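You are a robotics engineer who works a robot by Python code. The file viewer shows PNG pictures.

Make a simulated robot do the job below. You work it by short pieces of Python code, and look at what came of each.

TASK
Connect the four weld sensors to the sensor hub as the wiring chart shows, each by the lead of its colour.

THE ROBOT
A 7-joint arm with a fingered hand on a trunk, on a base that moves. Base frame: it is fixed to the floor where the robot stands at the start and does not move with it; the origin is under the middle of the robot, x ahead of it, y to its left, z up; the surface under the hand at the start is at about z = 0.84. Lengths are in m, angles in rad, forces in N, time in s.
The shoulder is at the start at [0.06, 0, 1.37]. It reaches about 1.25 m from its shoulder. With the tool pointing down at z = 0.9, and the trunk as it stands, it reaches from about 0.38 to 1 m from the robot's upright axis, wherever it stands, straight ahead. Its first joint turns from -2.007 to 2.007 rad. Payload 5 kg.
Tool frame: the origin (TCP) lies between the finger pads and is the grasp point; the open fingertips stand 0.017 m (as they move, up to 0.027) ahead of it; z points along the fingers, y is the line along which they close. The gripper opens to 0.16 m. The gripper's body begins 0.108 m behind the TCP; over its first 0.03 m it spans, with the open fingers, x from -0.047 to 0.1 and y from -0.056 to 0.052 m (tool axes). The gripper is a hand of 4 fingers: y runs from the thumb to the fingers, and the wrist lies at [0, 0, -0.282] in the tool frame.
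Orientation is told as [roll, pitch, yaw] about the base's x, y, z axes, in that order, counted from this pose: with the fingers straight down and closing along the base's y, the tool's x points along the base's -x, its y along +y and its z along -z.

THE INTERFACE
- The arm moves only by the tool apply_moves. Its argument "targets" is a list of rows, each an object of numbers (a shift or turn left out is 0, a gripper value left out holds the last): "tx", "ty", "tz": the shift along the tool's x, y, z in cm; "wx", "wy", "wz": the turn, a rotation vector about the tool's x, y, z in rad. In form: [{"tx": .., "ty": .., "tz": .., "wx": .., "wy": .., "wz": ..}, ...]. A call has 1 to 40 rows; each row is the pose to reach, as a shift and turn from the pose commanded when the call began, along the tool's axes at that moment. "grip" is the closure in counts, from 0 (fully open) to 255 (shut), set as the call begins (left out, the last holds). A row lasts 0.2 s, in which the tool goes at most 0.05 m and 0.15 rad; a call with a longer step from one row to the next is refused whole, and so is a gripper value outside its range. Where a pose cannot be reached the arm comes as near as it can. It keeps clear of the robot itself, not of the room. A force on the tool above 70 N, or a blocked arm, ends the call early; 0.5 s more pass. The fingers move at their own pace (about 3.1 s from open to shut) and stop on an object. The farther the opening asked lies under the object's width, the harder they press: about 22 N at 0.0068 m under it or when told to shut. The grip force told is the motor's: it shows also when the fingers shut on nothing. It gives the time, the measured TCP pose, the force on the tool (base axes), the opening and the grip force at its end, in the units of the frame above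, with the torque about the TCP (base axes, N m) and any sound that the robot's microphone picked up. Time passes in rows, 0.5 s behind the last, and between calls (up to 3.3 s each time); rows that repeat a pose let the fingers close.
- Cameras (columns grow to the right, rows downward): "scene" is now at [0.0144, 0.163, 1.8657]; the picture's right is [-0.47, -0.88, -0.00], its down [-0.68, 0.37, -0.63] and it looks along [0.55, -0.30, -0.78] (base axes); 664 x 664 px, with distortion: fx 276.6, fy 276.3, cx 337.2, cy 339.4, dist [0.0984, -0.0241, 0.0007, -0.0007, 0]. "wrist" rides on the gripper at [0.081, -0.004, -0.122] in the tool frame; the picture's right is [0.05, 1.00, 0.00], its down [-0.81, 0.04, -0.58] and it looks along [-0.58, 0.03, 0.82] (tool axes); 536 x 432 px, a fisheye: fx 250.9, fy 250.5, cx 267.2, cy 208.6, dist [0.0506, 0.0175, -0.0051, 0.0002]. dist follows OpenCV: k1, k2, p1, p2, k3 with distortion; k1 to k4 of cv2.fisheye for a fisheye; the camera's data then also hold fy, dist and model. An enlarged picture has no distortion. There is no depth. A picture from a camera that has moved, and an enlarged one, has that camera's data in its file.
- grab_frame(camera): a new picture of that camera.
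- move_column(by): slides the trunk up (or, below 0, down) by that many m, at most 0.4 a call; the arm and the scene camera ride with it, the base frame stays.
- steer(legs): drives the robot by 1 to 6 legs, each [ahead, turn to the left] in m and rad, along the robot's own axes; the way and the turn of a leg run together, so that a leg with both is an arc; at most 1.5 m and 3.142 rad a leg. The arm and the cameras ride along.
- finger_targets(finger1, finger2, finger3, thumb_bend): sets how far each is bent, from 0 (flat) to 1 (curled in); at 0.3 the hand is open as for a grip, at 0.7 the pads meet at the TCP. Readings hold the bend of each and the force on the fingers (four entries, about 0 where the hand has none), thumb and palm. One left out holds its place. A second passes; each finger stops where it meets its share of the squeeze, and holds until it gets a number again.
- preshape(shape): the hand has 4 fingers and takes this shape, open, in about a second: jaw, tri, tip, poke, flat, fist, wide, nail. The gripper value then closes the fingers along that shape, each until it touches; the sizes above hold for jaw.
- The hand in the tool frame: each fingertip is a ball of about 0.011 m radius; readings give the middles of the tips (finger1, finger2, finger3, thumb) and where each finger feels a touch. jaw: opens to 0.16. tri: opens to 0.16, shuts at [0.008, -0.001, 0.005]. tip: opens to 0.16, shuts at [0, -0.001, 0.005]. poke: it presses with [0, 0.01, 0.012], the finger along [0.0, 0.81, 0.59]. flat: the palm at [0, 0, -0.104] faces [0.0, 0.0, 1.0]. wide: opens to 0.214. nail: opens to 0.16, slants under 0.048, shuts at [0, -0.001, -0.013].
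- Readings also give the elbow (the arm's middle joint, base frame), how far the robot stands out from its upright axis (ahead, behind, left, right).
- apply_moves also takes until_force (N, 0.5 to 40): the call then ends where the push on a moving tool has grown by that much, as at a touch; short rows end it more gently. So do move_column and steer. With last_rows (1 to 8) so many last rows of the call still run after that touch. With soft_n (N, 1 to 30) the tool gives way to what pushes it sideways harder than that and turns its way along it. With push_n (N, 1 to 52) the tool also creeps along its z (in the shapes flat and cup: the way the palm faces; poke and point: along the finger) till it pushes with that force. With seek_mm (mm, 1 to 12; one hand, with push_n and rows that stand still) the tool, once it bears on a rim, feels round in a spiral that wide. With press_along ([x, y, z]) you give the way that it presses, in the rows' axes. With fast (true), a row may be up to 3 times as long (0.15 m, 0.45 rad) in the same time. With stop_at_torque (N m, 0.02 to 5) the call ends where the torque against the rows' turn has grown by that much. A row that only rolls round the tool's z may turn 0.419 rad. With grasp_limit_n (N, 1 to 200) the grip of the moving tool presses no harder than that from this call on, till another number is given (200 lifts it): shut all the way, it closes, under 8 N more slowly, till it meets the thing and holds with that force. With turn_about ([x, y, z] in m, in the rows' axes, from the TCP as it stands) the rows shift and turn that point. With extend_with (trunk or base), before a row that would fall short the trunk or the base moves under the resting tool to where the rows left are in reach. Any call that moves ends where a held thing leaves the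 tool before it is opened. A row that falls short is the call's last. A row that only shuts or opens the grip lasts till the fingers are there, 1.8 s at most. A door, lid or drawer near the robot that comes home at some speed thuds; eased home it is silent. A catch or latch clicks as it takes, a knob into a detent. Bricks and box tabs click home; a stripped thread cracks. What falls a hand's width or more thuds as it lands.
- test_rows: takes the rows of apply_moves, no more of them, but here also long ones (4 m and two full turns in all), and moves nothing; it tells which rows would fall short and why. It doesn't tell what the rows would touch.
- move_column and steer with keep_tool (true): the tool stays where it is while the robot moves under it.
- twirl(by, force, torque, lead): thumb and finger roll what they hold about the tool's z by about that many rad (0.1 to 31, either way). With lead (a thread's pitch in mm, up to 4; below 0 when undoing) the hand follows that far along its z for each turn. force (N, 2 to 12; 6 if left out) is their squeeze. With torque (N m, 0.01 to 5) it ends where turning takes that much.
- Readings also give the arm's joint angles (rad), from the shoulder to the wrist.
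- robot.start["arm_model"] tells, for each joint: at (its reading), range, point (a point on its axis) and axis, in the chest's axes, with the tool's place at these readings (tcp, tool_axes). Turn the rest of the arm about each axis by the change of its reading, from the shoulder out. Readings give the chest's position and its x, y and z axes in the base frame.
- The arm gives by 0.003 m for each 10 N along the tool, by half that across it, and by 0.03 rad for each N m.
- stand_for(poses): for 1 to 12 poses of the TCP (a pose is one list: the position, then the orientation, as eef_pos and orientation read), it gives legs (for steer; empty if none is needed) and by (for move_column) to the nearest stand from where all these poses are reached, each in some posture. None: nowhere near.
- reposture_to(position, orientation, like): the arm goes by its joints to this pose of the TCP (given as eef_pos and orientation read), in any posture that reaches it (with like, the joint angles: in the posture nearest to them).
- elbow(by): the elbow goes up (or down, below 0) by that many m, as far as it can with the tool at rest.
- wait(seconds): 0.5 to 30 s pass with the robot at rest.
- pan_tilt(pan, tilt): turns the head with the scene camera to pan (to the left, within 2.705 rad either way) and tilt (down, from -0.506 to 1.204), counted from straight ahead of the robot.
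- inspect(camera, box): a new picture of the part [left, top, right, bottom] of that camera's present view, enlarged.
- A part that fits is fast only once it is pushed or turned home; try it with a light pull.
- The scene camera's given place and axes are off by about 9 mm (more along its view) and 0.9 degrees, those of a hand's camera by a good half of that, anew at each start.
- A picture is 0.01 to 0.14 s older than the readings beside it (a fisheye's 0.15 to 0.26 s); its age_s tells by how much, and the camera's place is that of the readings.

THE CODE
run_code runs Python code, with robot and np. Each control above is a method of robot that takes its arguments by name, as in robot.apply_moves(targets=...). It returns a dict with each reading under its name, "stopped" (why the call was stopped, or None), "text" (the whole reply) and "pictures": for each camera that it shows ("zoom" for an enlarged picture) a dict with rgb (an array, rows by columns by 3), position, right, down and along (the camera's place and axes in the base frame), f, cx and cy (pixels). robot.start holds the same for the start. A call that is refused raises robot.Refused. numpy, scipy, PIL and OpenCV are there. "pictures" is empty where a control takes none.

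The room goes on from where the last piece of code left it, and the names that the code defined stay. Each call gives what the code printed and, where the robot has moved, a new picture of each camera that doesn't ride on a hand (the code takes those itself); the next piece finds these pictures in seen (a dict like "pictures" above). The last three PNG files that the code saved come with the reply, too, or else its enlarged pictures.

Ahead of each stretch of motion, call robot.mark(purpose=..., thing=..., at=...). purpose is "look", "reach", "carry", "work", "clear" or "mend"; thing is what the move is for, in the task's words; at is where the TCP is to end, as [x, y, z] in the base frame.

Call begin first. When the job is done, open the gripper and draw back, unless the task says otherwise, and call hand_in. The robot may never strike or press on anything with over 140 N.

Request:
begin()

```text
The code runs in /workdir/runs/start0.
time: 0.0
eef_pos: [0.5172, -0.4635, 1.1599]
orientation: [0.0, 0.0, 0.0]
wrist_force: [0.0, -0.3, -0.5]
moment: [-0.02, -0.02, -0.02]
grip_width: 0.16
finger_force: 0.1
shape: jaw
bend: [0.3, 0.3, 0.3, 0.3]
finger forces: [0.0, 0.0, 0.0, 0.1, 0.0, 0.0]
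fingertips: [[0.0296, 0.0904, 0.0071], [-0.0002, 0.0896, 0.0065], [-0.03, 0.0902, 0.0068], [-0.0006, -0.092, 0.0035]]
joint angles: [1.112, 0.634, 0.422, 1.831, -0.36, 0.754, -2.066]
elbow: [0.2212, -0.2843, 1.7489]
trunk travel left (down, up): [-0.725, 0.265]
robot x, y, heading: [0.0025, -0.0008, 0.0]
stands out: [0.585, 0.31, 0.35, 0.571]
chest position: [-0.0, -0.0012, 1.3703]
chest axes: [[1.0, 0.0, -0.0001], [0.0, 1.0, 0.0001], [0.0001, -0.0001, 1.0]]
head pan, tilt: [-0.494, 0.89]
at 0 s; pictures: scene
```

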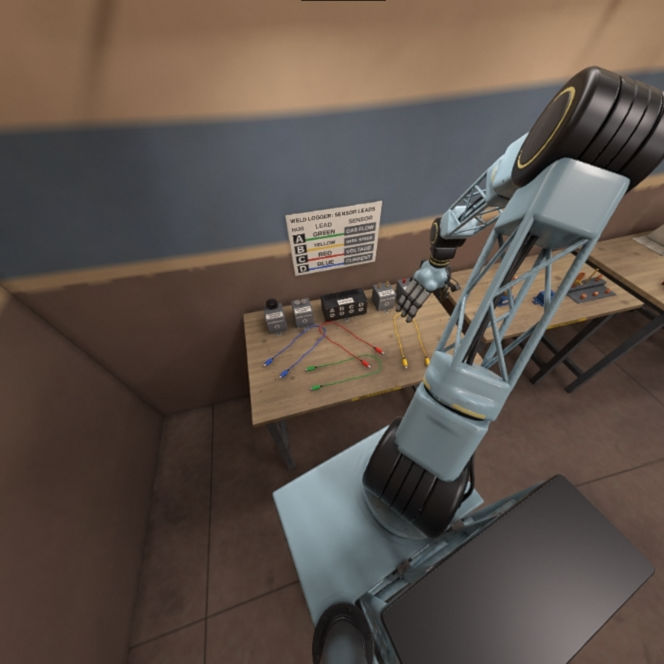

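```python
import numpy as np, cv2
from PIL import Image
print(robot.start.keys())
print(robot.start['text'])
print(robot.start['arm_model'])
p=robot.start['pictures']
for k,v in p.items():
    print(k,{a:b for a,b in v.items() if a!='rgb'})
z1=robot.inspect(camera='scene',box=[275,190,395,290])
z2=robot.inspect(camera='scene',box=[250,265,450,415])
for z in (z1,z2):
    print({a:b for a,b in z['pictures']['zoom'].items() if a!='rgb'}, z['pictures']['zoom']['rgb'].shape)
w=robot.grab_frame(camera='wrist')
Image.fromarray(z1['pictures']['zoom']['rgb']).save('a.png')
Image.fromarray(z2['pictures']['zoom']['rgb']).save('b.png')
Image.fromarray(w['pictures']['wrist']['rgb']).save('c.png')
print({a:b for a,b in w['pictures']['wrist'].items() if a!='rgb'})
```

```text
dict_keys(['stopped', 'text', 'time', 'eef_pos', 'orientation', 'wrist_force', 'moment', 'grip_width', 'finger_force', 'shape', 'bend', 'finger forces', 'fingertips', 'joint angles', 'elbow', 'trunk travel left (down, up)', 'robot x, y, heading', 'stands out', 'chest position', 'chest axes', 'head pan, tilt', 'pictures', 'arm_model'])
time: 0.0
eef_pos: [0.5172, -0.4635, 1.1599]
orientation: [0.0, 0.0, 0.0]
wrist_force: [0.0, -0.3, -0.5]
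moment: [-0.02, -0.02, -0.02]
grip_width: 0.16
finger_force: 0.1
shape: jaw
bend: [0.3, 0.3, 0.3, 0.3]
finger forces: [0.0, 0.0, 0.0, 0.1, 0.0, 0.0]
fingertips: [[0.0296, 0.0904, 0.0071], [-0.0002, 0.0896, 0.0065], [-0.03, 0.0902, 0.0068], [-0.0006, -0.092, 0.0035]]
joint angles: [1.112, 0.634, 0.422, 1.831, -0.36, 0.754, -2.066]
elbow: [0.2212, -0.2843, 1.7489]
trunk travel left (down, up): [-0.725, 0.265]
robot x, y, heading: [0.0025, -0.0008, 0.0]
stands out: [0.585, 0.31, 0.35, 0.571]
chest position: [-0.0, -0.0012, 1.3703]
chest axes: [[1.0, 0.0, -0.0001], [0.0, 1.0, 0.0001], [0.0001, -0.0001, 1.0]]
head pan, tilt: [-0.494, 0.89]
{'at': [1.11143, 0.63268, 0.42167, 1.83102, -0.36006, 0.75381, -2.06717], 'range': [[-1.95477, 1.95477], [-0.31416, 2.70526], [-2.56563, 2.56563], [0.03491, 2.56563], [-2.86234, 2.86234], [-2.00713, 2.00713], [-3.00197, 3.00197]], 'point': [[0.0599, 0.0002, -0.0999], [0.0599, 0.0002, 0.0001], [0.0992, -0.0792, 0.1209], [0.2207, -0.285, 0.3794], [0.3282, -0.3605, 0.2996], [0.5169, -0.4625, 0.0712], [0.517, -0.4625, 0.0012]], 'axis': [[0.0001, -0.0001, -1.0], [0.8963, 0.4434, 0.0], [0.2621, -0.5299, 0.8065], [0.6715, 0.7004, 0.2419], [0.6023, -0.3257, -0.7288], [0.4764, 0.8793, 0.0007], [0.0008, 0.0004, -1.0]], 'slides': [False, False, False, False, False, False, False], 'tcp': [0.5172, -0.4624, -0.2105], 'tool_axes': [[-1.0, 0.0, -0.0008], [0.0, 1.0, 0.0004], [0.0008, 0.0004, -1.0]]}
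scene {'position': array([0.0144, 0.163 , 1.8657]), 'right': array([-4.736e-01, -8.808e-01, -1.000e-04]), 'down': array([-0.6841,  0.3679, -0.6299]), 'along': array([ 0.5548, -0.2982, -0.7767]), 'f': 276.6, 'cx': 337.2, 'cy': 339.4, 'fy': 276.3, 'dist': array([ 0.0984, -0.0241,  0.0007, -0.0007,  0.    ]), 'model': 'radial', 'age_s': 0.033}
wrist {'position': array([ 0.436 , -0.4678,  1.2823]), 'right': array([-0.0516,  0.9987, -0.001 ]), 'down': array([0.8152, 0.0426, 0.5776]), 'along': array([ 0.5769,  0.029 , -0.8164]), 'f': 250.9, 'cx': 267.2, 'cy': 208.6, 'fy': 250.5, 'dist': array([ 0.0506,  0.0175, -0.0051,  0.0002]), 'model': 'fisheye', 'age_s': 0.229}
{'position': array([0.0144, 0.163 , 1.8657]), 'right': array([-4.736e-01, -8.808e-01, -1.000e-04]), 'down': array([-0.6841,  0.3679, -0.6299]), 'along': array([ 0.5548, -0.2982, -0.7767]), 'f': 1541.2, 'cx': 343.9, 'cy': 875.3, 'age_s': 0.033} (664, 664, 3)
{'position': array([0.0144, 0.163 , 1.8657]), 'right': array([-4.736e-01, -8.808e-01, -1.000e-04]), 'down': array([-0.6841,  0.3679, -0.6299]), 'along': array([ 0.5548, -0.2982, -0.7767]), 'f': 929.8, 'cx': 290.2, 'cy': 330.1, 'age_s': 0.033} (664, 664, 3)
{'position': array([ 0.436 , -0.4678,  1.2823]), 'right': array([-0.0516,  0.9987, -0.001 ]), 'down': array([0.8152, 0.0426, 0.5776]), 'along': array([ 0.5769,  0.029 , -0.8164]), 'f': 250.9, 'cx': 267.2, 'cy': 208.6, 'fy': 250.5, 'dist': array([ 0.0506,  0.0175, -0.0051,  0.0002]), 'model': 'fisheye', 'age_s': 0.229}
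at 0 s; pictures: a.png, b.png, c.png
```

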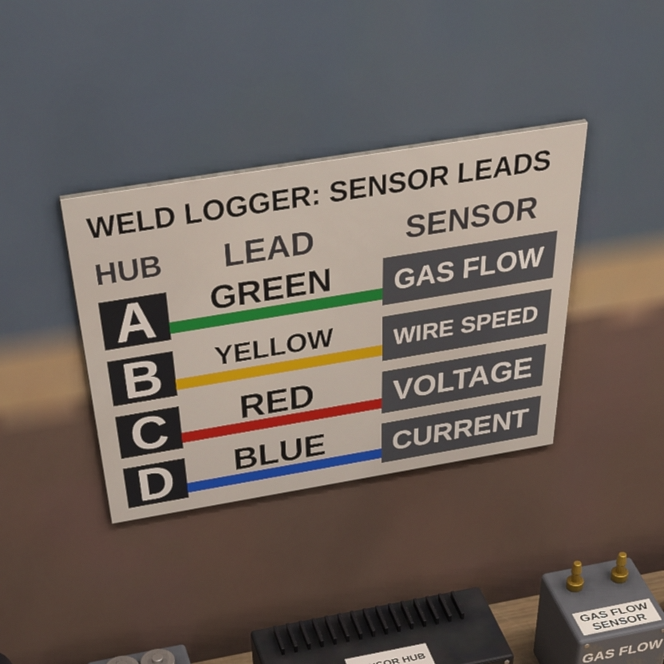

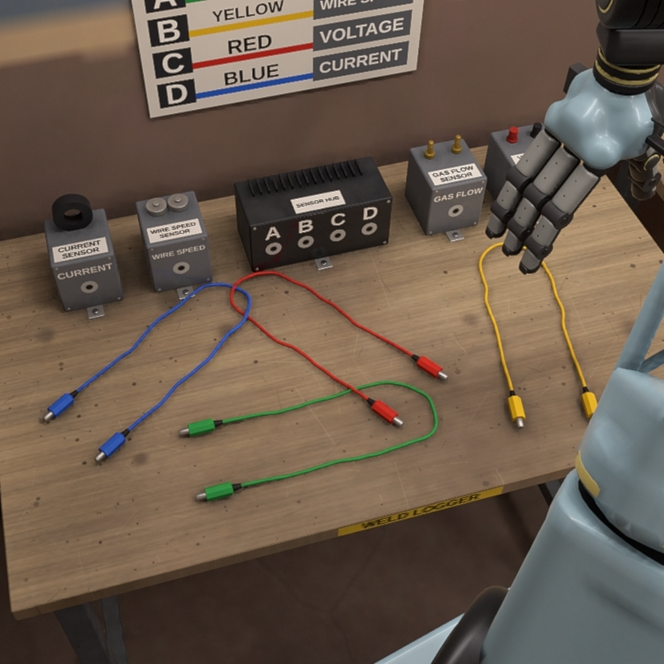

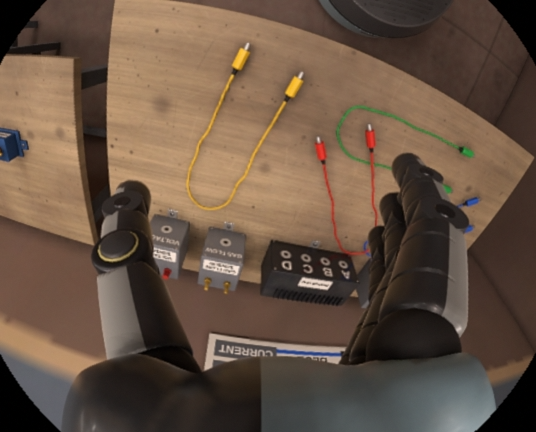

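```python
def zoom(cam,box,name=None):
    z=robot.inspect(camera=cam,box=[int(round(b)) for b in box])['pictures']['zoom']
    if name: Image.fromarray(z['rgb']).save(name)
    return z
S1=zoom('scene',[255,285,325,355],'a.png')
S2=zoom('scene',[315,272,385,342],'b.png')
S3=zoom('scene',[365,265,435,335],'c.png')
for z in (S1,S2,S3): print(z['f'],z['cx'],z['cy'],z['right'],z['down'],z['along'])
```

```text
2628.9 776.6 515.8 [-4.736e-01 -8.808e-01 -1.000e-04] [-0.6841  0.3679 -0.6299] [ 0.5548 -0.2982 -0.7767]
2628.9 211.0 638.1 [-4.736e-01 -8.808e-01 -1.000e-04] [-0.6841  0.3679 -0.6299] [ 0.5548 -0.2982 -0.7767]
2640.4 -261.7 705.6 [-4.736e-01 -8.808e-01 -1.000e-04] [-0.6841  0.3679 -0.6299] [ 0.5548 -0.2982 -0.7767]
at 0 s; pictures: a.png, b.png, c.png
```

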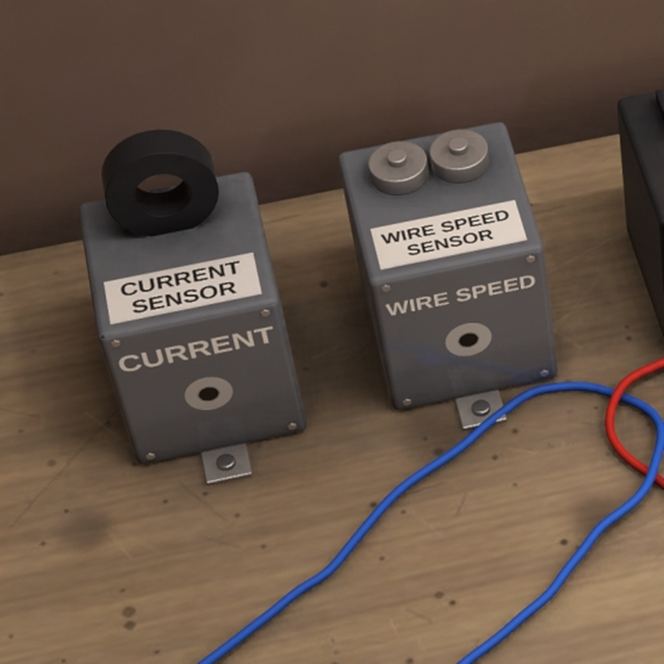

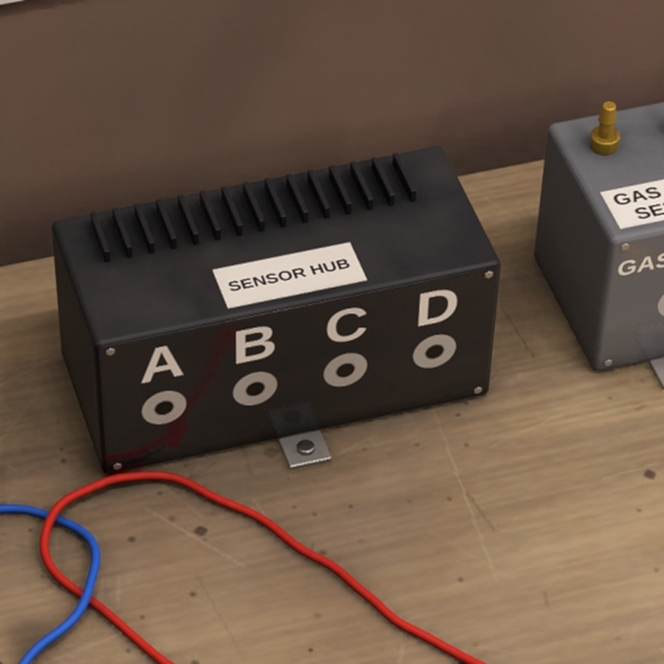

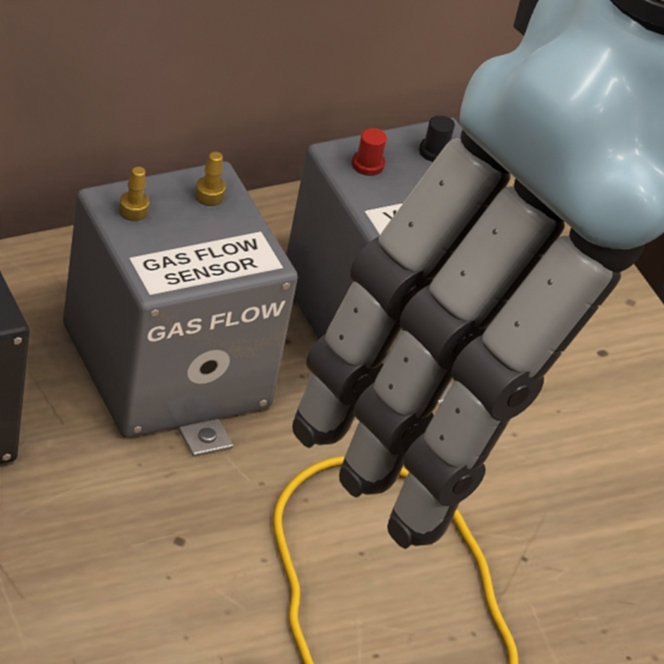

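```python
S4=zoom('scene',[255,345,325,415],'a.png')
S5=zoom('scene',[335,335,405,405],'b.png')
S6=zoom('scene',[380,320,450,390],'c.png')
for z in (S4,S5,S6): print(z['f'],z['cx'],z['cy'])
```

```text
2643.2 779.0 -53.3
2634.7 21.0 42.2
2634.7 -400.6 184.2
at 0 s; pictures: a.png, b.png, c.png
```

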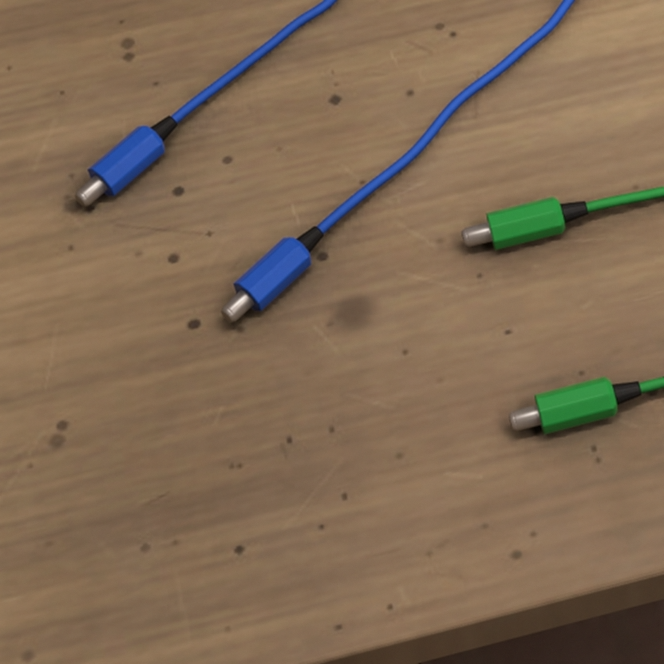

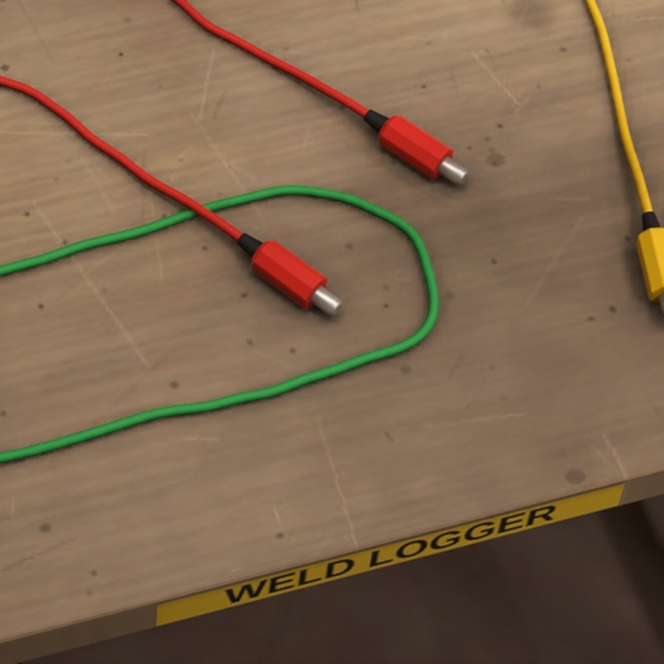

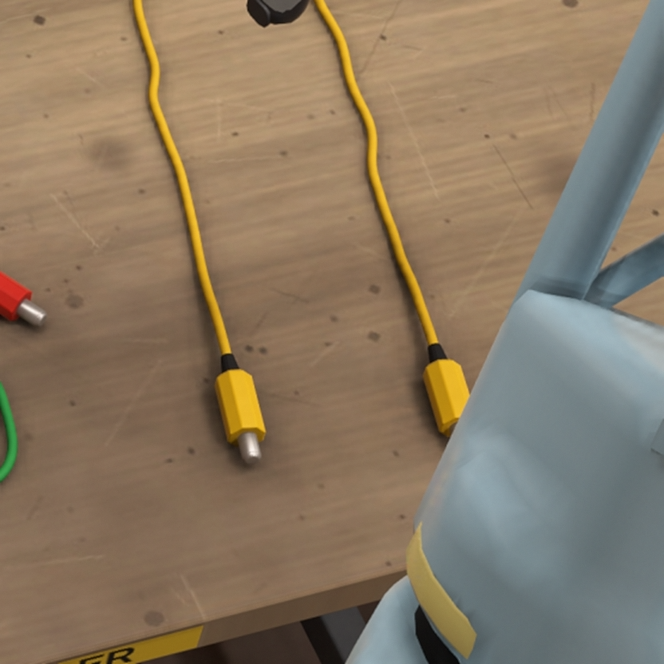

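```python
W1=zoom('wrist',[140,190,260,310],'a.png')
W2=zoom('wrist',[250,210,370,330],'b.png')
W3=zoom('wrist',[210,20,330,140],'c.png')
for z in (W1,W2,W3): print(z['f'],z['cx'],z['cy'],z['right'],z['down'],z['along'],z['rgb'].shape)
```

```text
981.1 564.0 82.0 [-0.0516  0.9987 -0.001 ] [0.8152 0.0426 0.5776] [ 0.5769  0.029  -0.8164] (536, 536, 3)
990.7 75.4 -5.5 [-0.0516  0.9987 -0.001 ] [0.8152 0.0426 0.5776] [ 0.5769  0.029  -0.8164] (536, 536, 3)
844.6 255.9 772.1 [-0.0516  0.9987 -0.001 ] [0.8152 0.0426 0.5776] [ 0.5769  0.029  -0.8164] (536, 536, 3)
at 0 s; pictures: a.png, b.png, c.png
```

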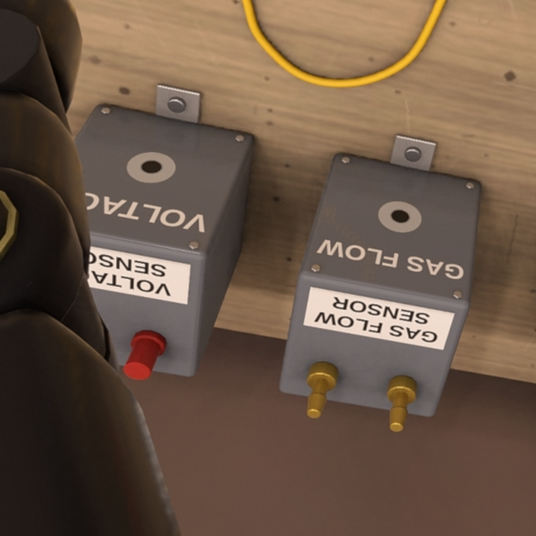

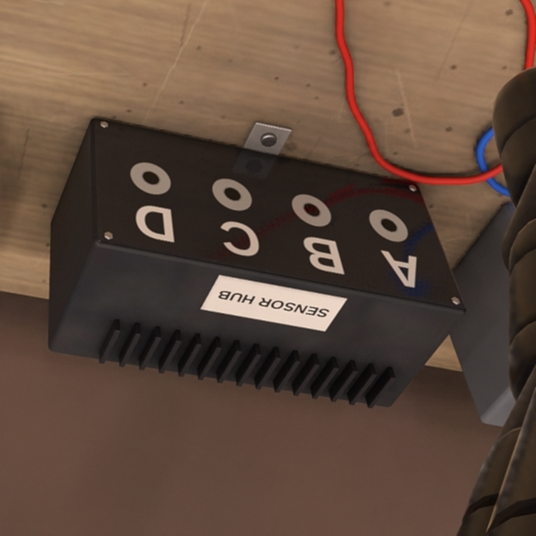

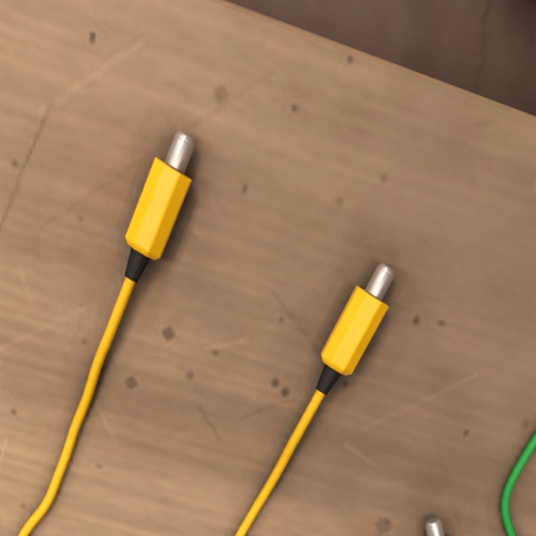

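```python
def ray(p,u,v):
    if 'dist' in p:
        K=np.array([[p['f'],0,p['cx']],[0,p.get('fy',p['f']),p['cy']],[0,0,1.]])
        pt=np.array([[[u,v]]],float)
        if p['model']=='fisheye': xy=cv2.fisheye.undistortPoints(pt,K,np.array(p['dist'],float))[0,0]
        else: xy=cv2.undistortPoints(pt,K,np.array(p['dist'],float))[0,0]
    else: xy=[(u-p['cx'])/p['f'],(v-p['cy'])/p['f']]
    d=np.array(p['right'])*xy[0]+np.array(p['down'])*xy[1]+np.array(p['along'])
    return np.array(p['position'],float),d/np.linalg.norm(d)
def onz(p,u,v,z):
    o,d=ray(p,u,v); return o+d*(z-o[2])/d[2]
def tri(*obs):
    A=np.zeros((3,3));b=np.zeros(3);R=[]
    for p,u,v in obs:
        o,d=ray(p,u,v);M=np.eye(3)-np.outer(d,d);A+=M;b+=M@o;R.append((o,M))
    x=np.linalg.solve(A,b)
    return x,[round(float(np.linalg.norm(M@(x-o))),4) for o,M in R]
def proj(p,X):
    d=np.array(X,float)-p['position']
    c=np.array([d@p['right'],d@p['down'],d@p['along']])
    if 'dist' in p:
        K=np.array([[p['f'],0,p['cx']],[0,p.get('fy',p['f']),p['cy']],[0,0,1.]])
        if p['model']=='fisheye': return cv2.fisheye.projectPoints(c.reshape(1,1,3),np.zeros(3),np.zeros(3),K,np.array(p['dist'],float))[0].ravel()
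        return cv2.projectPoints(c.reshape(1,1,3),np.zeros(3),np.zeros(3),K,np.array(p['dist'],float))[0].ravel()
    return np.array([p['cx']+p['f']*c[0]/c[2],p['cy']+p['f']*c[1]/c[2]])
np.set_printoptions(precision=4,suppress=True,linewidth=150)
for n,o in dict(A=[(S2,164,407),(W2,389,226)],B=[(S2,255,388),(W2,311,210)],C=[(S2,345,369),(W2,232,194)],D=[(S2,434,351),(W2,151,178)],
   gas=[(S3,208,366),(W1,400,216)],gasbolt=[(S3,207,434),(W1,413,154)],hubbolt=[(S2,306,446),(W2,268,139)],
   hubTL=[(S2,110,352),(W2,455,301)],hubTR=[(S2,489,274),(W2,108,236)],hubBL=[(S2,117,466),(W2,412,188)],hubBR=[(S2,478,390),(W2,104,125)],
   y1tip=[(S6,252,458),(W3,386,268)],y1boot=[(S6,228,355),(W3,322,392)],y2boot=[(S6,435,346),(W3,131,278)]).items():
    print(n,*tri(*o))
for n,(p,u,v) in dict(b1tip=(S4,83,200),b1boot=(S4,174,120),b2tip=(S4,229,316),b2boot=(S4,320,231),g1tip=(S4,465,238),g1boot=(S4,586,208),g2tip=(S4,513,421),g2boot=(S4,639,389),
   r1tip=(S5,337,308),r1boot=(S5,241,240),r2tip=(S5,463,178),r2boot=(S5,367,116),y1tip=(S6,252,460),y1boot=(S6,228,355),y2boot=(S6,435,346)).items():
    print(n,onz(p,u,v,0.85))
```

```text
A [ 0.8622 -0.2644  0.8905] [0.0038, 0.0038]
B [ 0.8511 -0.312   0.8909] [0.0035, 0.0035]
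C [ 0.8394 -0.359   0.8925] [0.0032, 0.0032]
D [ 0.8273 -0.4057  0.8943] [0.0033, 0.0033]
gas [ 0.7924 -0.5352  0.9012] [0.0029, 0.0029]
gasbolt [ 0.7816 -0.5331  0.862 ] [0.0035, 0.0035]
hubbolt [ 0.8338 -0.3335  0.8525] [0.0035, 0.0035]
hubTL [ 0.869  -0.2384  0.9364] [0.0037, 0.0037]
hubTR [ 0.8205 -0.431   0.9429] [0.0029, 0.0029]
hubBL [ 0.8685 -0.239   0.8531] [0.004, 0.004]
hubBR [ 0.8203 -0.4313  0.86  ] [0.0039, 0.0039]
y1tip [ 0.4617 -0.4118  0.8495] [0.0056, 0.0056]
y1boot [ 0.5124 -0.4352  0.8535] [0.006, 0.006]
y2boot [ 0.4711 -0.5248  0.8503] [0.0061, 0.0061]
b1tip [0.7594 0.1254 0.85  ]
b1boot [0.7822 0.073  0.85  ]
b2tip [0.6696 0.0884 0.85  ]
b2boot [0.6921 0.0359 0.85  ]
g1tip [ 0.6574 -0.0207  0.85  ]
g1boot [ 0.6461 -0.0761  0.85  ]
g2tip [ 0.562  -0.0009  0.85  ]
g2boot [ 0.5503 -0.0558  0.85  ]
r1tip [ 0.533  -0.2803  0.85  ]
r1boot [ 0.5862 -0.2612  0.85  ]
r2tip [ 0.5668 -0.373   0.85  ]
r2boot [ 0.6198 -0.353   0.85  ]
y1tip [ 0.4554 -0.413   0.85  ]
y1boot [ 0.5082 -0.4389  0.85  ]
y2boot [ 0.466  -0.5283  0.85  ]
at 0 s; pictures: none, as the robot has not moved
```

```python
S7=zoom('scene',[305,337,340,372],'a.png')
W4=zoom('wrist',[300,90,420,210],'b.png')
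W5=zoom('wrist',[70,160,190,280],'c.png')
```

```text
at 0 s; pictures: a.png, b.png, c.png
```

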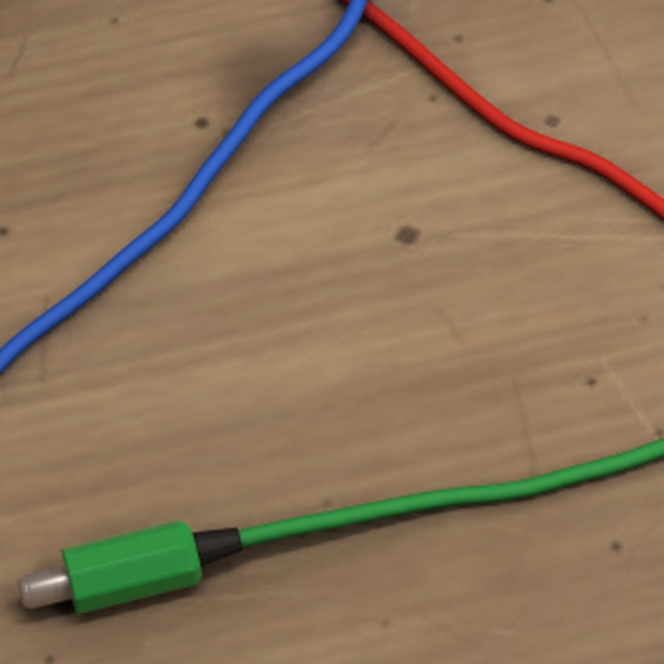

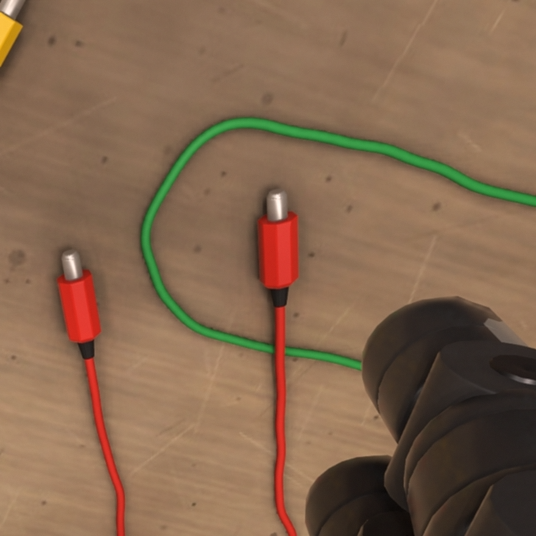

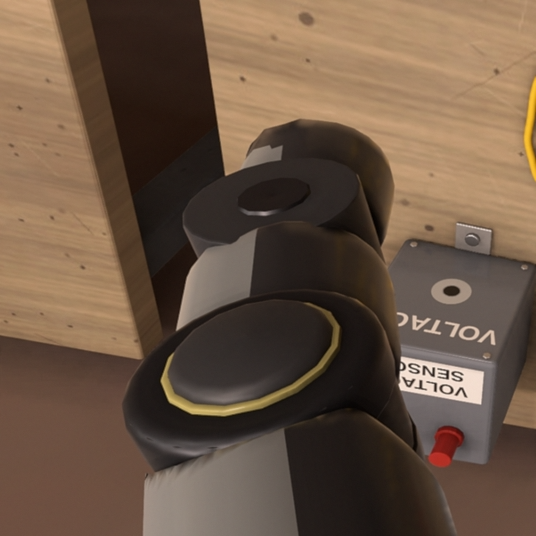

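```python
S8=zoom('scene',[305,315,340,350],'a.png')
W6=zoom('wrist',[340,215,400,275],'b.png')
SB=z2['pictures']['zoom']
paths=dict(
 blue=[(76,392),(110,365),(135,347),(160,318),(185,300),(205,287),(225,285),(243,293),(249,305),(243,320),(225,337),(200,362),(175,387),(150,412),(124,433)],
 red=[(368,400),(340,380),(310,362),(295,348),(275,341),(255,325),(237,307),(232,292),(240,279),(260,273),(285,279),(310,292),(335,305),(355,323),(385,338),(413,355)],
 green=[(222,422),(260,414),(300,407),(340,395),(370,385),(395,382),(420,391),(433,402),(437,425),(428,436),(400,446),(360,458),(330,463),(300,472),(270,481),(241,486)])
for k,v in paths.items():
    P=np.array([onz(SB,u,w,0.845) for u,w in v]); print(k,np.linalg.norm(np.diff(P,axis=0),axis=1).sum())
WS=w['pictures']['wrist'] if isinstance(w,dict) else None
```

```text
blue 0.6064060974404846
red 0.6028050398611617
green 0.6092447060181579
at 0 s; pictures: a.png, b.png
```

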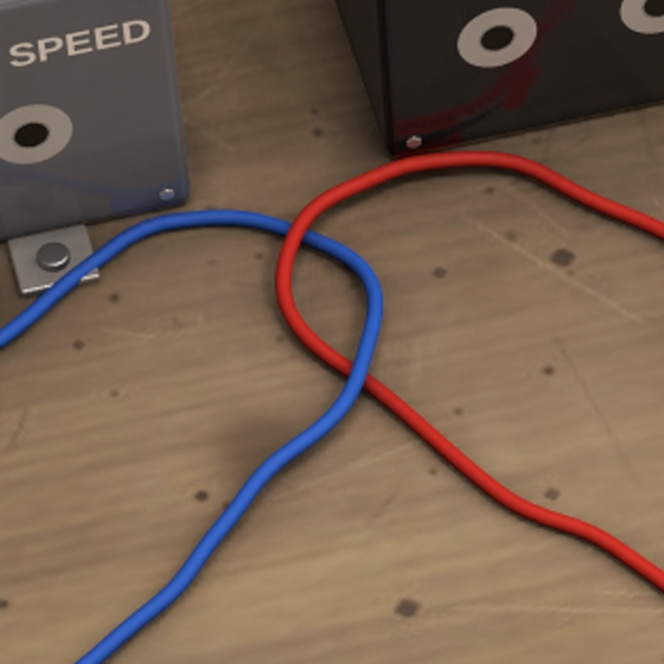

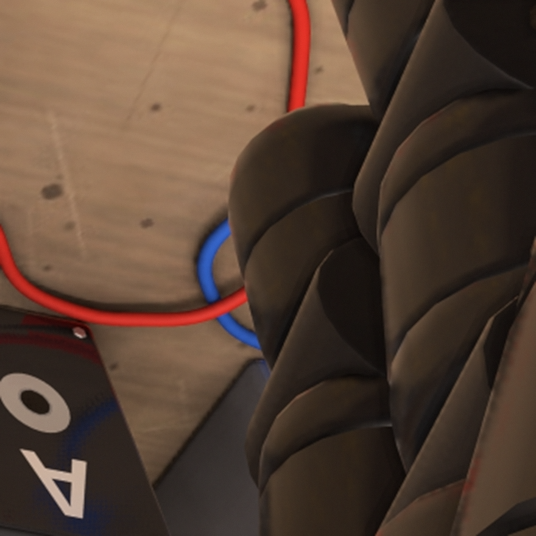

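```python
from scipy.spatial.transform import Rotation as Rot, Slerp
from scipy.optimize import least_squares
AM=robot.start['arm_model']
R0=np.diag([-1.,1,-1])
def Rtool(rpy): return Rot.from_euler('xyz',rpy).as_matrix()@R0
def rpy_of(R): return Rot.from_matrix(R@R0).as_euler('xyz')
def Ryt(yaw,tilt,roll=0):
    # yaw: heading of the tool's -x (deg); tilt: fingers lean toward that heading (deg)
    return Rot.from_euler('z',yaw,degrees=True).as_matrix()@Rot.from_euler('x',roll,degrees=True).as_matrix()@Rot.from_euler('y',-tilt,degrees=True).as_matrix()@R0
print(Ryt(0,30))
qlim=np.array(AM['range']); q_at=np.array(AM['at']); PT=np.array(AM['point']); AX=np.array(AM['axis']); AX/=np.linalg.norm(AX,axis=1)[:,None]
CH=np.array([0,-0.0012,1.3703])
def fk(q,full=False):
    R=np.eye(3);t=np.zeros(3);pts=[]
    for i in range(7):
        pts.append(R@PT[i]+t+CH)
        Ri=Rot.from_rotvec(AX[i]*(q[i]-q_at[i])).as_matrix()
        t=R@(PT[i]-Ri@PT[i])+t; R=R@Ri
    p=R@np.array(AM['tcp'])+t+CH; Rt=R@np.array(AM['tool_axes']).T
    return (p,Rt,np.array(pts)) if full else (p,Rt)
def ik(p,R,q0,lim=True):
    def f(q):
        pp,RR=fk(q); return np.r_[(pp-p)*3,Rot.from_matrix(RR@R.T).as_rotvec(),0.003*(q-q0)]
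    s=least_squares(f,np.clip(q0,qlim[:,0]+1e-3,qlim[:,1]-1e-3),bounds=(qlim[:,0],qlim[:,1]) if lim else (-np.inf,np.inf))
    return s.x,np.linalg.norm(s.fun[:6])
def track(p0,a0,p1,a1,q,n=12,lim=True):
    for s in np.linspace(0,1,n+1)[1:]:
        q,e=ik(np.array(p0)*(1-s)+np.array(p1)*s,Ryt(*(np.array(a0)*(1-s)+np.array(a1)*s)),q,lim)
    return q,e
q0=np.array(robot.start['joint angles']);p0=np.array(robot.start['eef_pos'])
for name,p,yaws in [('b2',[0.683,0.057,0.85],[113,-247]),('b1',[0.773,0.094,0.85],[113,-247]),('g1',[0.65,-0.054,0.85],[78]),('g2',[0.555,-0.034,0.85],[78]),('r1',[0.565,-0.269,0.85],[-160]),('r2',[0.6,-0.36,0.85],[-160]),('y1',[0.49,-0.43,0.85],[-206]),('y2',[0.45,-0.52,0.85],[-206]),('D',[0.805,-0.40,0.89],[-14,-194]),('cur',[0.90,0,0.89],[-14,-194]),('volt',[0.74,-0.645,0.89],[-14,-194])]:
    for y in yaws:
        for t in ((0,28) if y!=-194 else (0,-28)):
            q,e=track(p0,[0,0],p,[y,t],q0,8)
            print(name,y,t,q.round(2),round(e,4),fk(q,True)[2][3].round(2))
```

```text
[[-0.866  0.     0.5  ]
 [ 0.     1.     0.   ]
 [-0.5    0.    -0.866]]
b2 113 0 [ 0.28  1.17  0.48  1.79 -1.12  0.49 -2.56] 0.0 [ 0.52 -0.11  1.53]
b2 113 28 [ 0.82  1.65  1.1   1.6  -1.13  0.96 -3.  ] 0.0 [ 0.43 -0.34  1.31]
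b2 -247 0 [-0.47  1.17 -0.48  1.79  1.12  0.49  1.94] 0.0 [0.49 0.2  1.53]
b2 -247 28 [-0.21  1.25 -0.41  1.6   1.14  0.97  1.79] 0.0 [0.54 0.08 1.49]
b1 113 0 [ 0.26  1.28  0.58  1.51 -1.    0.67 -2.73] 0.0 [ 0.54 -0.1   1.48]
b1 113 28 [ 0.7   1.9   1.44  1.32 -1.37  1.27 -3.  ] 0.0002 [ 0.45 -0.27  1.2 ]
b1 -247 0 [-0.52  1.28 -0.57  1.51  0.99  0.66  2.19] 0.0 [0.5  0.22 1.48]
b1 -247 28 [-0.22  1.33 -0.41  1.32  1.05  1.05  2.02] 0.0 [0.55 0.09 1.45]
g1 78 0 [ 0.34  1.1   0.3   1.87 -0.98  0.33 -2.18] 0.0 [ 0.5  -0.14  1.56]
g1 78 28 [ 0.91  1.35  0.73  1.84 -0.81  0.37 -2.76] 0.0 [ 0.39 -0.37  1.45]
g2 78 0 [ 0.08  1.03  0.01  2.11 -0.96  0.01 -2.05] 0.0 [ 0.51 -0.04  1.59]
g2 78 28 [ 0.89  1.26  0.59  2.07 -0.9   0.14 -2.65] 0.0 [ 0.38 -0.36  1.49]
r1 -160 0 [ 0.36  1.06 -0.15  1.93  0.71  0.21  0.09] 0.0 [ 0.49 -0.17  1.58]
r1 -160 28 [-0.16  1.35 -0.68  1.63  0.6   0.81  0.5 ] 0.0 [0.55 0.05 1.45]
r2 -160 0 [ 0.41  1.12 -0.23  1.72  0.6   0.37  0.14] 0.0 [ 0.49 -0.2   1.55]
r2 -160 28 [ 0.    1.4  -0.69  1.43  0.51  0.9   0.51] 0.0 [ 0.56 -0.03  1.42]
y1 -206 0 [ 0.54  1.11 -0.29  1.84  0.89  0.34  0.48] 0.0 [ 0.45 -0.25  1.56]
y1 -206 28 [ 0.3   1.39 -0.66  1.43  0.66  1.07  0.88] 0.0 [ 0.53 -0.17  1.43]
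y2 -206 0 [ 0.67  1.14 -0.33  1.72  0.82  0.42  0.44] 0.0 [ 0.42 -0.3   1.54]
y2 -206 28 [ 0.45  1.43 -0.68  1.3   0.61  1.11  0.83] 0.0 [ 0.5  -0.24  1.41]
D -14 0 [ 0.63  1.3   0.27  1.08 -0.36  0.8  -1.62] 0.0 [ 0.47 -0.28  1.46]
D -14 28 [ 0.67  1.17  0.2   1.53 -0.27 -0.   -1.69] 0.0 [ 0.44 -0.29  1.53]
D -194 0 [ 0.29  1.32 -0.4   1.08  0.53  0.83  1.04] 0.0 [ 0.53 -0.16  1.45]
D -194 -28 [ 0.68  1.17  0.2   1.53  0.93 -0.    0.25] 0.0 [ 0.44 -0.29  1.53]
cur -14 0 [ 0.12  1.29  0.24  1.1  -0.32  0.78 -1.15] 0.0 [ 0.55 -0.05  1.47]
cur -14 28 [-0.18  1.16 -0.2   1.54 -0.03 -0.01 -1.15] 0.0 [0.53 0.08 1.53]
cur -194 0 [-0.22  1.32 -0.44  1.1   0.59  0.83  1.5 ] 0.0 [0.55 0.09 1.45]
cur -194 -28 [ 0.06  1.16  0.16  1.54  1.4  -0.24  0.32] 0.0 [ 0.53 -0.02  1.53]
volt -14 0 [ 0.82  1.59  0.32  0.41 -0.35  1.16 -2.01] 0.0 [ 0.41 -0.36  1.32]
volt -14 28 [ 1.08  1.36  0.47  1.14 -0.33  0.33 -2.09] 0.0 [ 0.31 -0.43  1.44]
volt -194 0 [ 0.69  1.59 -0.32  0.41  0.35  1.16  0.98] 0.0 [ 0.43 -0.33  1.32]
volt -194 -28 [0.84 1.3  0.01 1.14 0.74 0.39 0.32] 0.0 [ 0.39 -0.37  1.46]
at 0 s; pictures: none, as the robot has not moved
```

```python
for nm,(p,a,b) in dict(yw=(W3,(157,157),(191,180)),yl=(W3,(174,168),(141,254)),ypin=(W3,(184,131),(174,166)),rw=(W4,(259,250),(299,250)),rl=(W4,(277,216),(279,289)),rpin=(W4,(277,187),(277,218)),rpw=(W4,(267,203),(287,203))).items():
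    print(nm,np.linalg.norm(onz(p,*a,0.85)-onz(p,*b,0.85)))
robot.mark(purpose='reach',thing='blue lead, near plug',at=[0.683,0.057,0.85])
r=robot.preshape(shape='nail'); print(r['text'])
Hn=zoom('scene',[380,255,460,335],'a.png')
WN=robot.grab_frame(camera='wrist')['pictures']['wrist']; Image.fromarray(WN['rgb']).save('b.png')
```

```text
yw 0.015782318605217536
yl 0.03458639449340666
ypin 0.012527344593991201
rw 0.019513846338638993
rl 0.03753110842768774
rpin 0.014835398818538641
rpw 0.009466952098942542
time: 0.9
eef_pos: [0.5172, -0.4636, 1.1599]
orientation: [0.002, 0.0, 0.0]
wrist_force: [-0.8, 0.0, -0.4]
moment: [0.02, 0.03, 0.0]
grip_width: 0.16
finger_force: 0.0
shape: nail
bend: [0.03, 0.3, 0.03, 0.25]
finger forces: [0.1, 0.1, 0.0, 0.0, 0.0, 0.1]
fingertips: [[0.03, 0.1222, -0.0122], [-0.0002, 0.0896, 0.0065], [-0.03, 0.1225, -0.0118], [0.0005, -0.0933, 0.0041]]
joint angles: [1.112, 0.634, 0.422, 1.831, -0.36, 0.754, -2.068]
elbow: [0.2212, -0.2843, 1.7489]
trunk travel left (down, up): [-0.725, 0.265]
robot x, y, heading: [0.0025, -0.0008, 0.0]
stands out: [0.585, 0.31, 0.35, 0.571]
chest position: [-0.0, -0.0012, 1.3703]
chest axes: [[1.0, 0.0, -0.0001], [0.0, 1.0, 0.0002], [0.0001, -0.0002, 1.0]]
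head pan, tilt: [-0.494, 0.89]
at 1 s; pictures: scene, a.png, b.png
```

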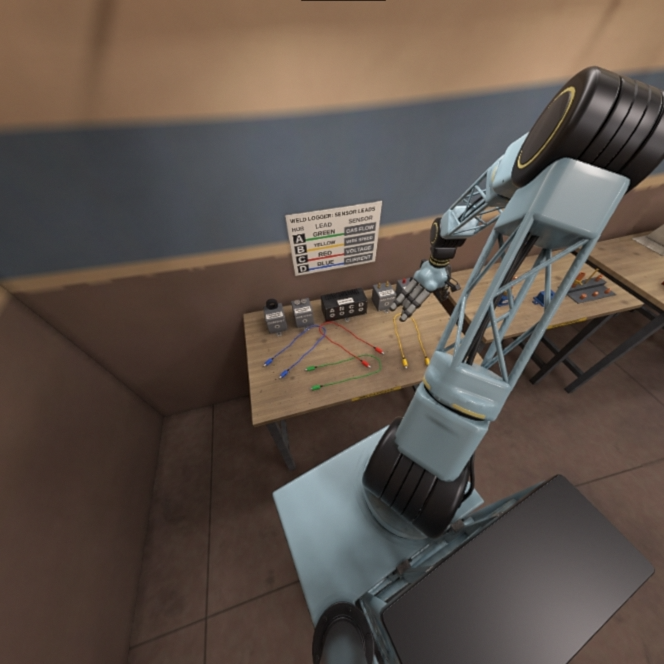

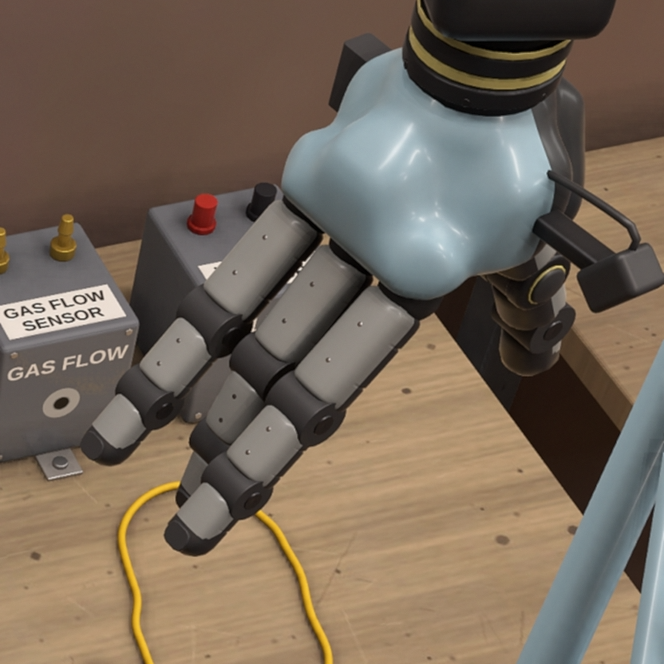

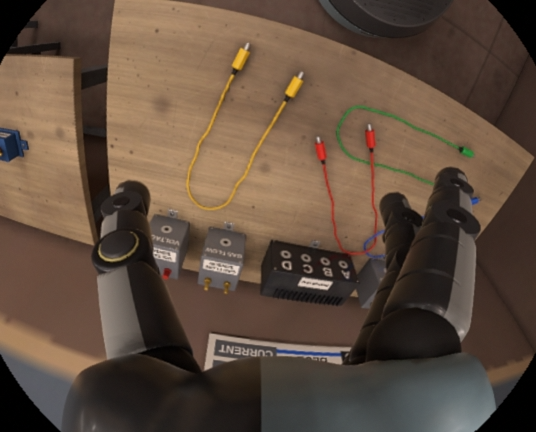

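```python
r=robot.finger_targets(finger3=1.0,finger2=0.62,thumb_bend=0.62); print(r['text'])
Hn=zoom('scene',[380,255,460,335],'a.png')
WN=robot.grab_frame(camera='wrist')['pictures']['wrist']; Image.fromarray(WN['rgb']).save('b.png')
Wz=zoom('wrist',[180,130,360,310],'c.png')
```

```text
time: 2.2
eef_pos: [0.5172, -0.4636, 1.1599]
orientation: [0.0, 0.0, 0.0]
wrist_force: [-0.2, 0.1, 0.0]
mean force: [0.07, -0.28, 0.1]
moment: [0.01, 0.01, -0.04]
grip_width: 0.1728
finger_force: 0.1
shape: fingers
bend: [0.04, 0.49, 0.34, 0.34]
finger forces: [0.0, 0.0, 0.0, 0.0, 0.1, 0.0]
fingertips: [[0.0302, 0.121, -0.0113], [0.0004, 0.0493, 0.0135], [-0.0303, 0.0805, 0.0122], [-0.0001, -0.062, 0.013]]
joint angles: [1.112, 0.634, 0.422, 1.831, -0.36, 0.754, -2.066]
elbow: [0.2212, -0.2843, 1.7489]
trunk travel left (down, up): [-0.725, 0.265]
robot x, y, heading: [0.0025, -0.0008, 0.0]
stands out: [0.585, 0.31, 0.35, 0.544]
chest position: [-0.0, -0.0012, 1.3703]
chest axes: [[1.0, 0.0, -0.0001], [0.0, 1.0, 0.0002], [0.0001, -0.0002, 1.0]]
head pan, tilt: [-0.494, 0.89]
at 2 s; pictures: scene, a.png, b.png, c.png
```

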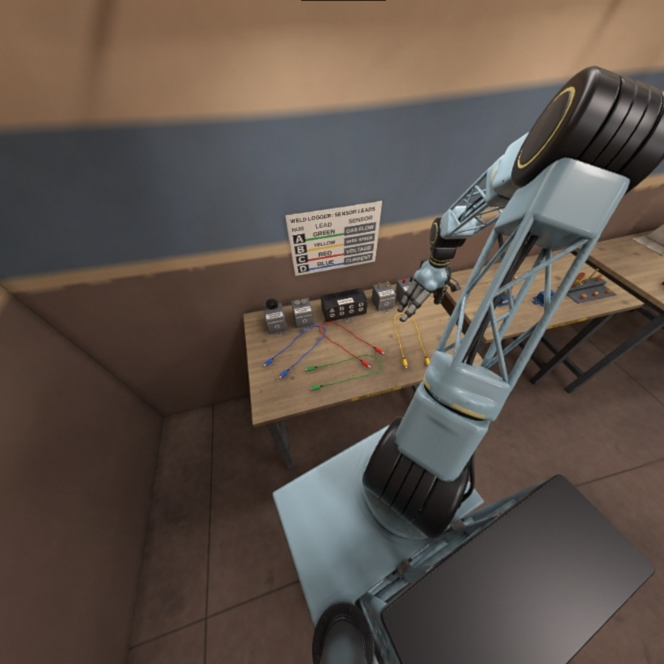

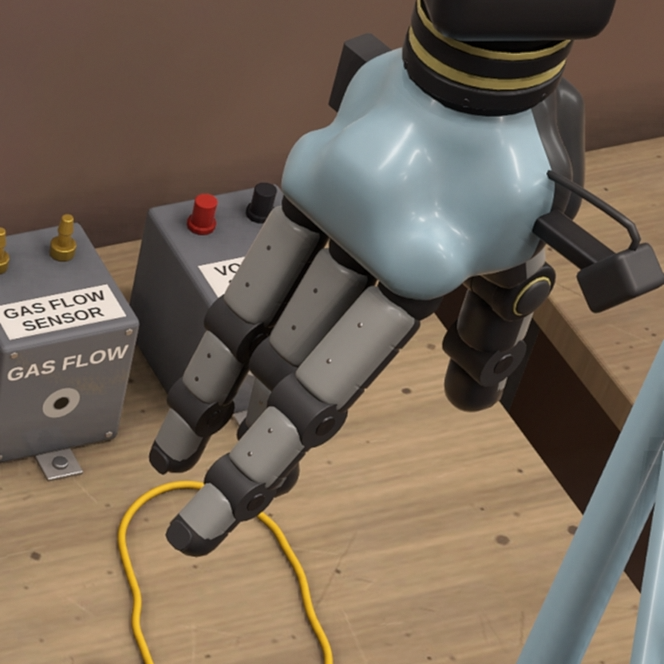

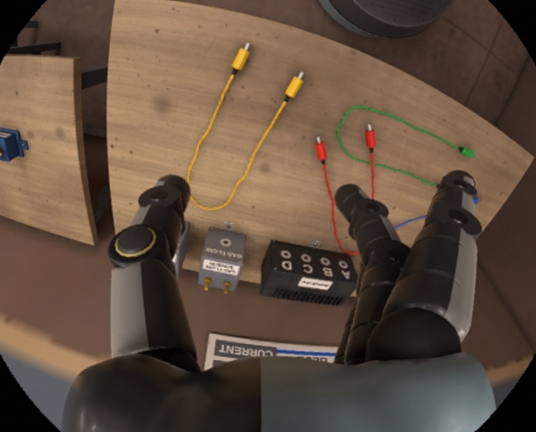

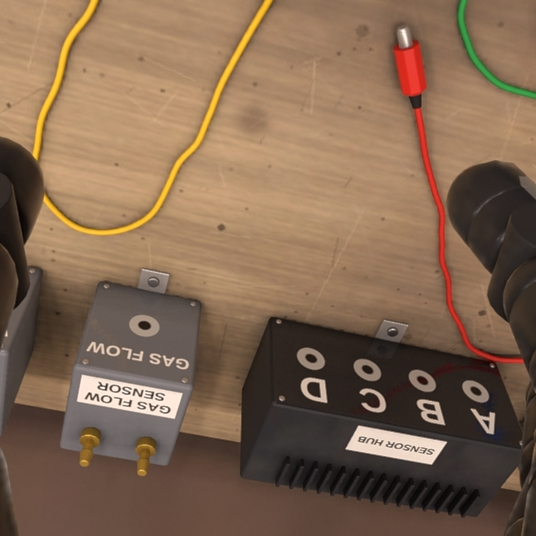

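```python
last=r
def pose(r=None):
    r=r or last
    return np.array(r['eef_pos'],float),Rtool(r['orientation'])
def rows_from(poses,base=None):
    p0,Rb=base or pose(); out=[]
    for p,R in poses:
        t=Rb.T@(np.array(p)-p0)*100; w=Rot.from_matrix(Rb.T@R).as_rotvec()
        out.append(dict(tx=float(t[0]),ty=float(t[1]),tz=float(t[2]),wx=float(w[0]),wy=float(w[1]),wz=float(w[2])))
    return out
def ytr(R,near=0):
    a=Rot.from_matrix(R@R0).as_euler('ZXY',degrees=True)
    y=a[0]+360*round((near-a[0])/360)
    return np.array([y,-a[2],a[1]])
from scipy.interpolate import PchipInterpolator
YAW=[0.]
def path(way,step=0.04,ang=0.135,ease=True,start=None):
    # way: list of (pos,(yaw,tilt[,roll])); smooth curve through them
    p0,Rb=start or pose(); a0=ytr(Rb,YAW[0])
    P=[np.r_[p0,a0]]+[np.r_[p,(list(a)+[0])[:3]] for p,a in way]; P=np.array(P,float)
    d=np.maximum(np.linalg.norm(np.diff(P[:,:3],axis=0),axis=1)/step,np.radians(np.linalg.norm(np.diff(P[:,3:],axis=0),axis=1))/ang)+1e-6
    s=np.r_[0,np.cumsum(d)]; f=PchipInterpolator(s,P,axis=0)
    ss=np.linspace(0,s[-1],600); Q=f(ss)
    dd=np.maximum(np.linalg.norm(np.diff(Q[:,:3],axis=0),axis=1)/step,np.radians(np.linalg.norm(np.diff(Q[:,3:],axis=0),axis=1))/ang)
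    c=np.r_[0,np.cumsum(dd)]; L=c[-1]
    n=max(1,int(np.ceil(L+(1.5 if ease and L>0.6 else 0))))
    v=np.ones(n)
    if ease and n>=3:
        v[0]=0.55; v[-1]=0.35
        if n>=5: v[-2]=0.75
    t=np.cumsum(v)/v.sum()*L
    Q=f(np.interp(t,c,ss))
    return [(q[:3],Ryt(*q[3:])) for q in Q]
def show(r,keys=('time','stopped','eef_pos','wrist_force','mean force','moment','bend','finger forces','fingertips','joint angles')):
    print('; '.join(f"{k}={r[k]}" for k in keys if k in r and r[k] is not None),'ytr',ytr(pose(r)[1],YAW[0]).round(2))
    ex=[l for l in r['text'].split('\n') if l.split(':')[0] not in r.keys()]
    if ex: print(ex)
def go(way,step=0.04,ang=0.135,ease=True,hold=0,**kw):
    global last
    ps=path(way,step,ang,ease); ps+= [ps[-1]]*hold
    r=robot.apply_moves(targets=rows_from(ps),**kw); last=r
    YAW[0]=ytr(pose()[1],way[-1][1][0])[0]
    show(r); return r
def test(way,**kw):
    ps=path(way,**kw); print(len(ps),robot.test_rows(targets=rows_from(ps))['text'])
for t in (20,28):
    test([([0.62,-0.2,1.06],(35,12)),([0.69,0.04,0.93],(113,t)),([0.683,0.057,0.855],(113,t))])
```

```text
22 every row is in reach
fingertips at the last pose, as now bent (base frame): [[0.584, -0.019, 0.855], [0.636, 0.043, 0.842], [0.597, 0.057, 0.853], [0.739, 0.086, 0.843]]
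22 every row is in reach
fingertips at the last pose, as now bent (base frame): [[0.584, -0.018, 0.85], [0.636, 0.045, 0.842], [0.597, 0.057, 0.857], [0.738, 0.088, 0.843]]
at 2 s; pictures: scene
```

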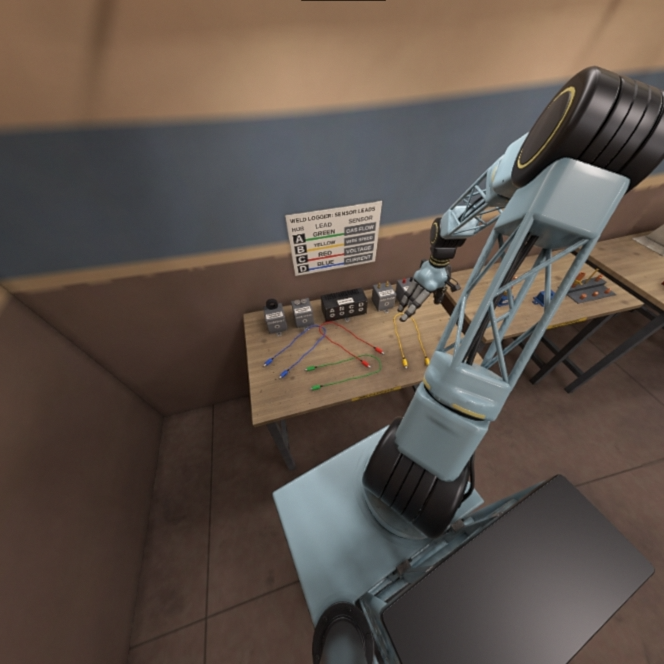

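```python
VIEWS=[]
def snap(name='w.png',tiles=True):
    g=robot.grab_frame(camera='wrist'); W=g['pictures']['wrist']
    if name: Image.fromarray(W['rgb']).save(name)
    return W
V0=dict(full=WN,z=[W1,W2,W3,W4,W5,Wz],pose=pose()); VIEWS.append(V0)
robot.mark(purpose='reach',thing='blue lead, near plug',at=[0.683,0.057,0.85])
r=go([([0.63,-0.17,1.07],(32,10))])
print(r['text'])
W=snap('b.png')
Hn=zoom('scene',[290,245,390,345],'a.png')
```

```text
time=4.8; eef_pos=[0.6307, -0.169, 1.0687]; wrist_force=[-0.1, 0.5, 0.5]; moment=[-0.03, -0.02, -0.03]; bend=[0.04, 0.62, 0.73, 0.62]; finger forces=[0.0, 0.0, 0.0, 0.0, 0.1, 0.0]; fingertips=[[0.0302, 0.121, -0.0113], [0.0005, 0.0271, 0.0061], [-0.0302, -0.0014, 0.0085], [-0.0003, -0.0291, 0.0045]]; joint angles=[0.778, 0.705, 0.518, 2.073, -0.527, 0.372, -2.025] ytr [31.82 10.14  0.11]
time: 4.8
eef_pos: [0.6307, -0.169, 1.0687]
orientation: [0.002, -0.177, 0.555]
wrist_force: [-0.1, 0.5, 0.5]
moment: [-0.03, -0.02, -0.03]
grip_width: 0.1384
finger_force: 0.0
shape: fingers
bend: [0.04, 0.62, 0.73, 0.62]
finger forces: [0.0, 0.0, 0.0, 0.0, 0.1, 0.0]
fingertips: [[0.0302, 0.121, -0.0113], [0.0005, 0.0271, 0.0061], [-0.0302, -0.0014, 0.0085], [-0.0003, -0.0291, 0.0045]]
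joint angles: [0.778, 0.705, 0.518, 2.073, -0.527, 0.372, -2.025]
elbow: [0.3309, -0.23, 1.7271]
joints allow a turn about the tool's z of: [6.283, -1.571]
trunk travel left (down, up): [-0.725, 0.265]
robot x, y, heading: [0.0025, -0.0008, 0.0]
stands out: [0.68, 0.31, 0.35, 0.35]
chest position: [-0.0003, -0.0013, 1.3703]
chest axes: [[1.0, 0.0, 0.0002], [0.0, 1.0, 0.0002], [-0.0002, -0.0002, 1.0]]
head pan, tilt: [-0.494, 0.89]
at 5 s; pictures: scene, b.png, a.png
```

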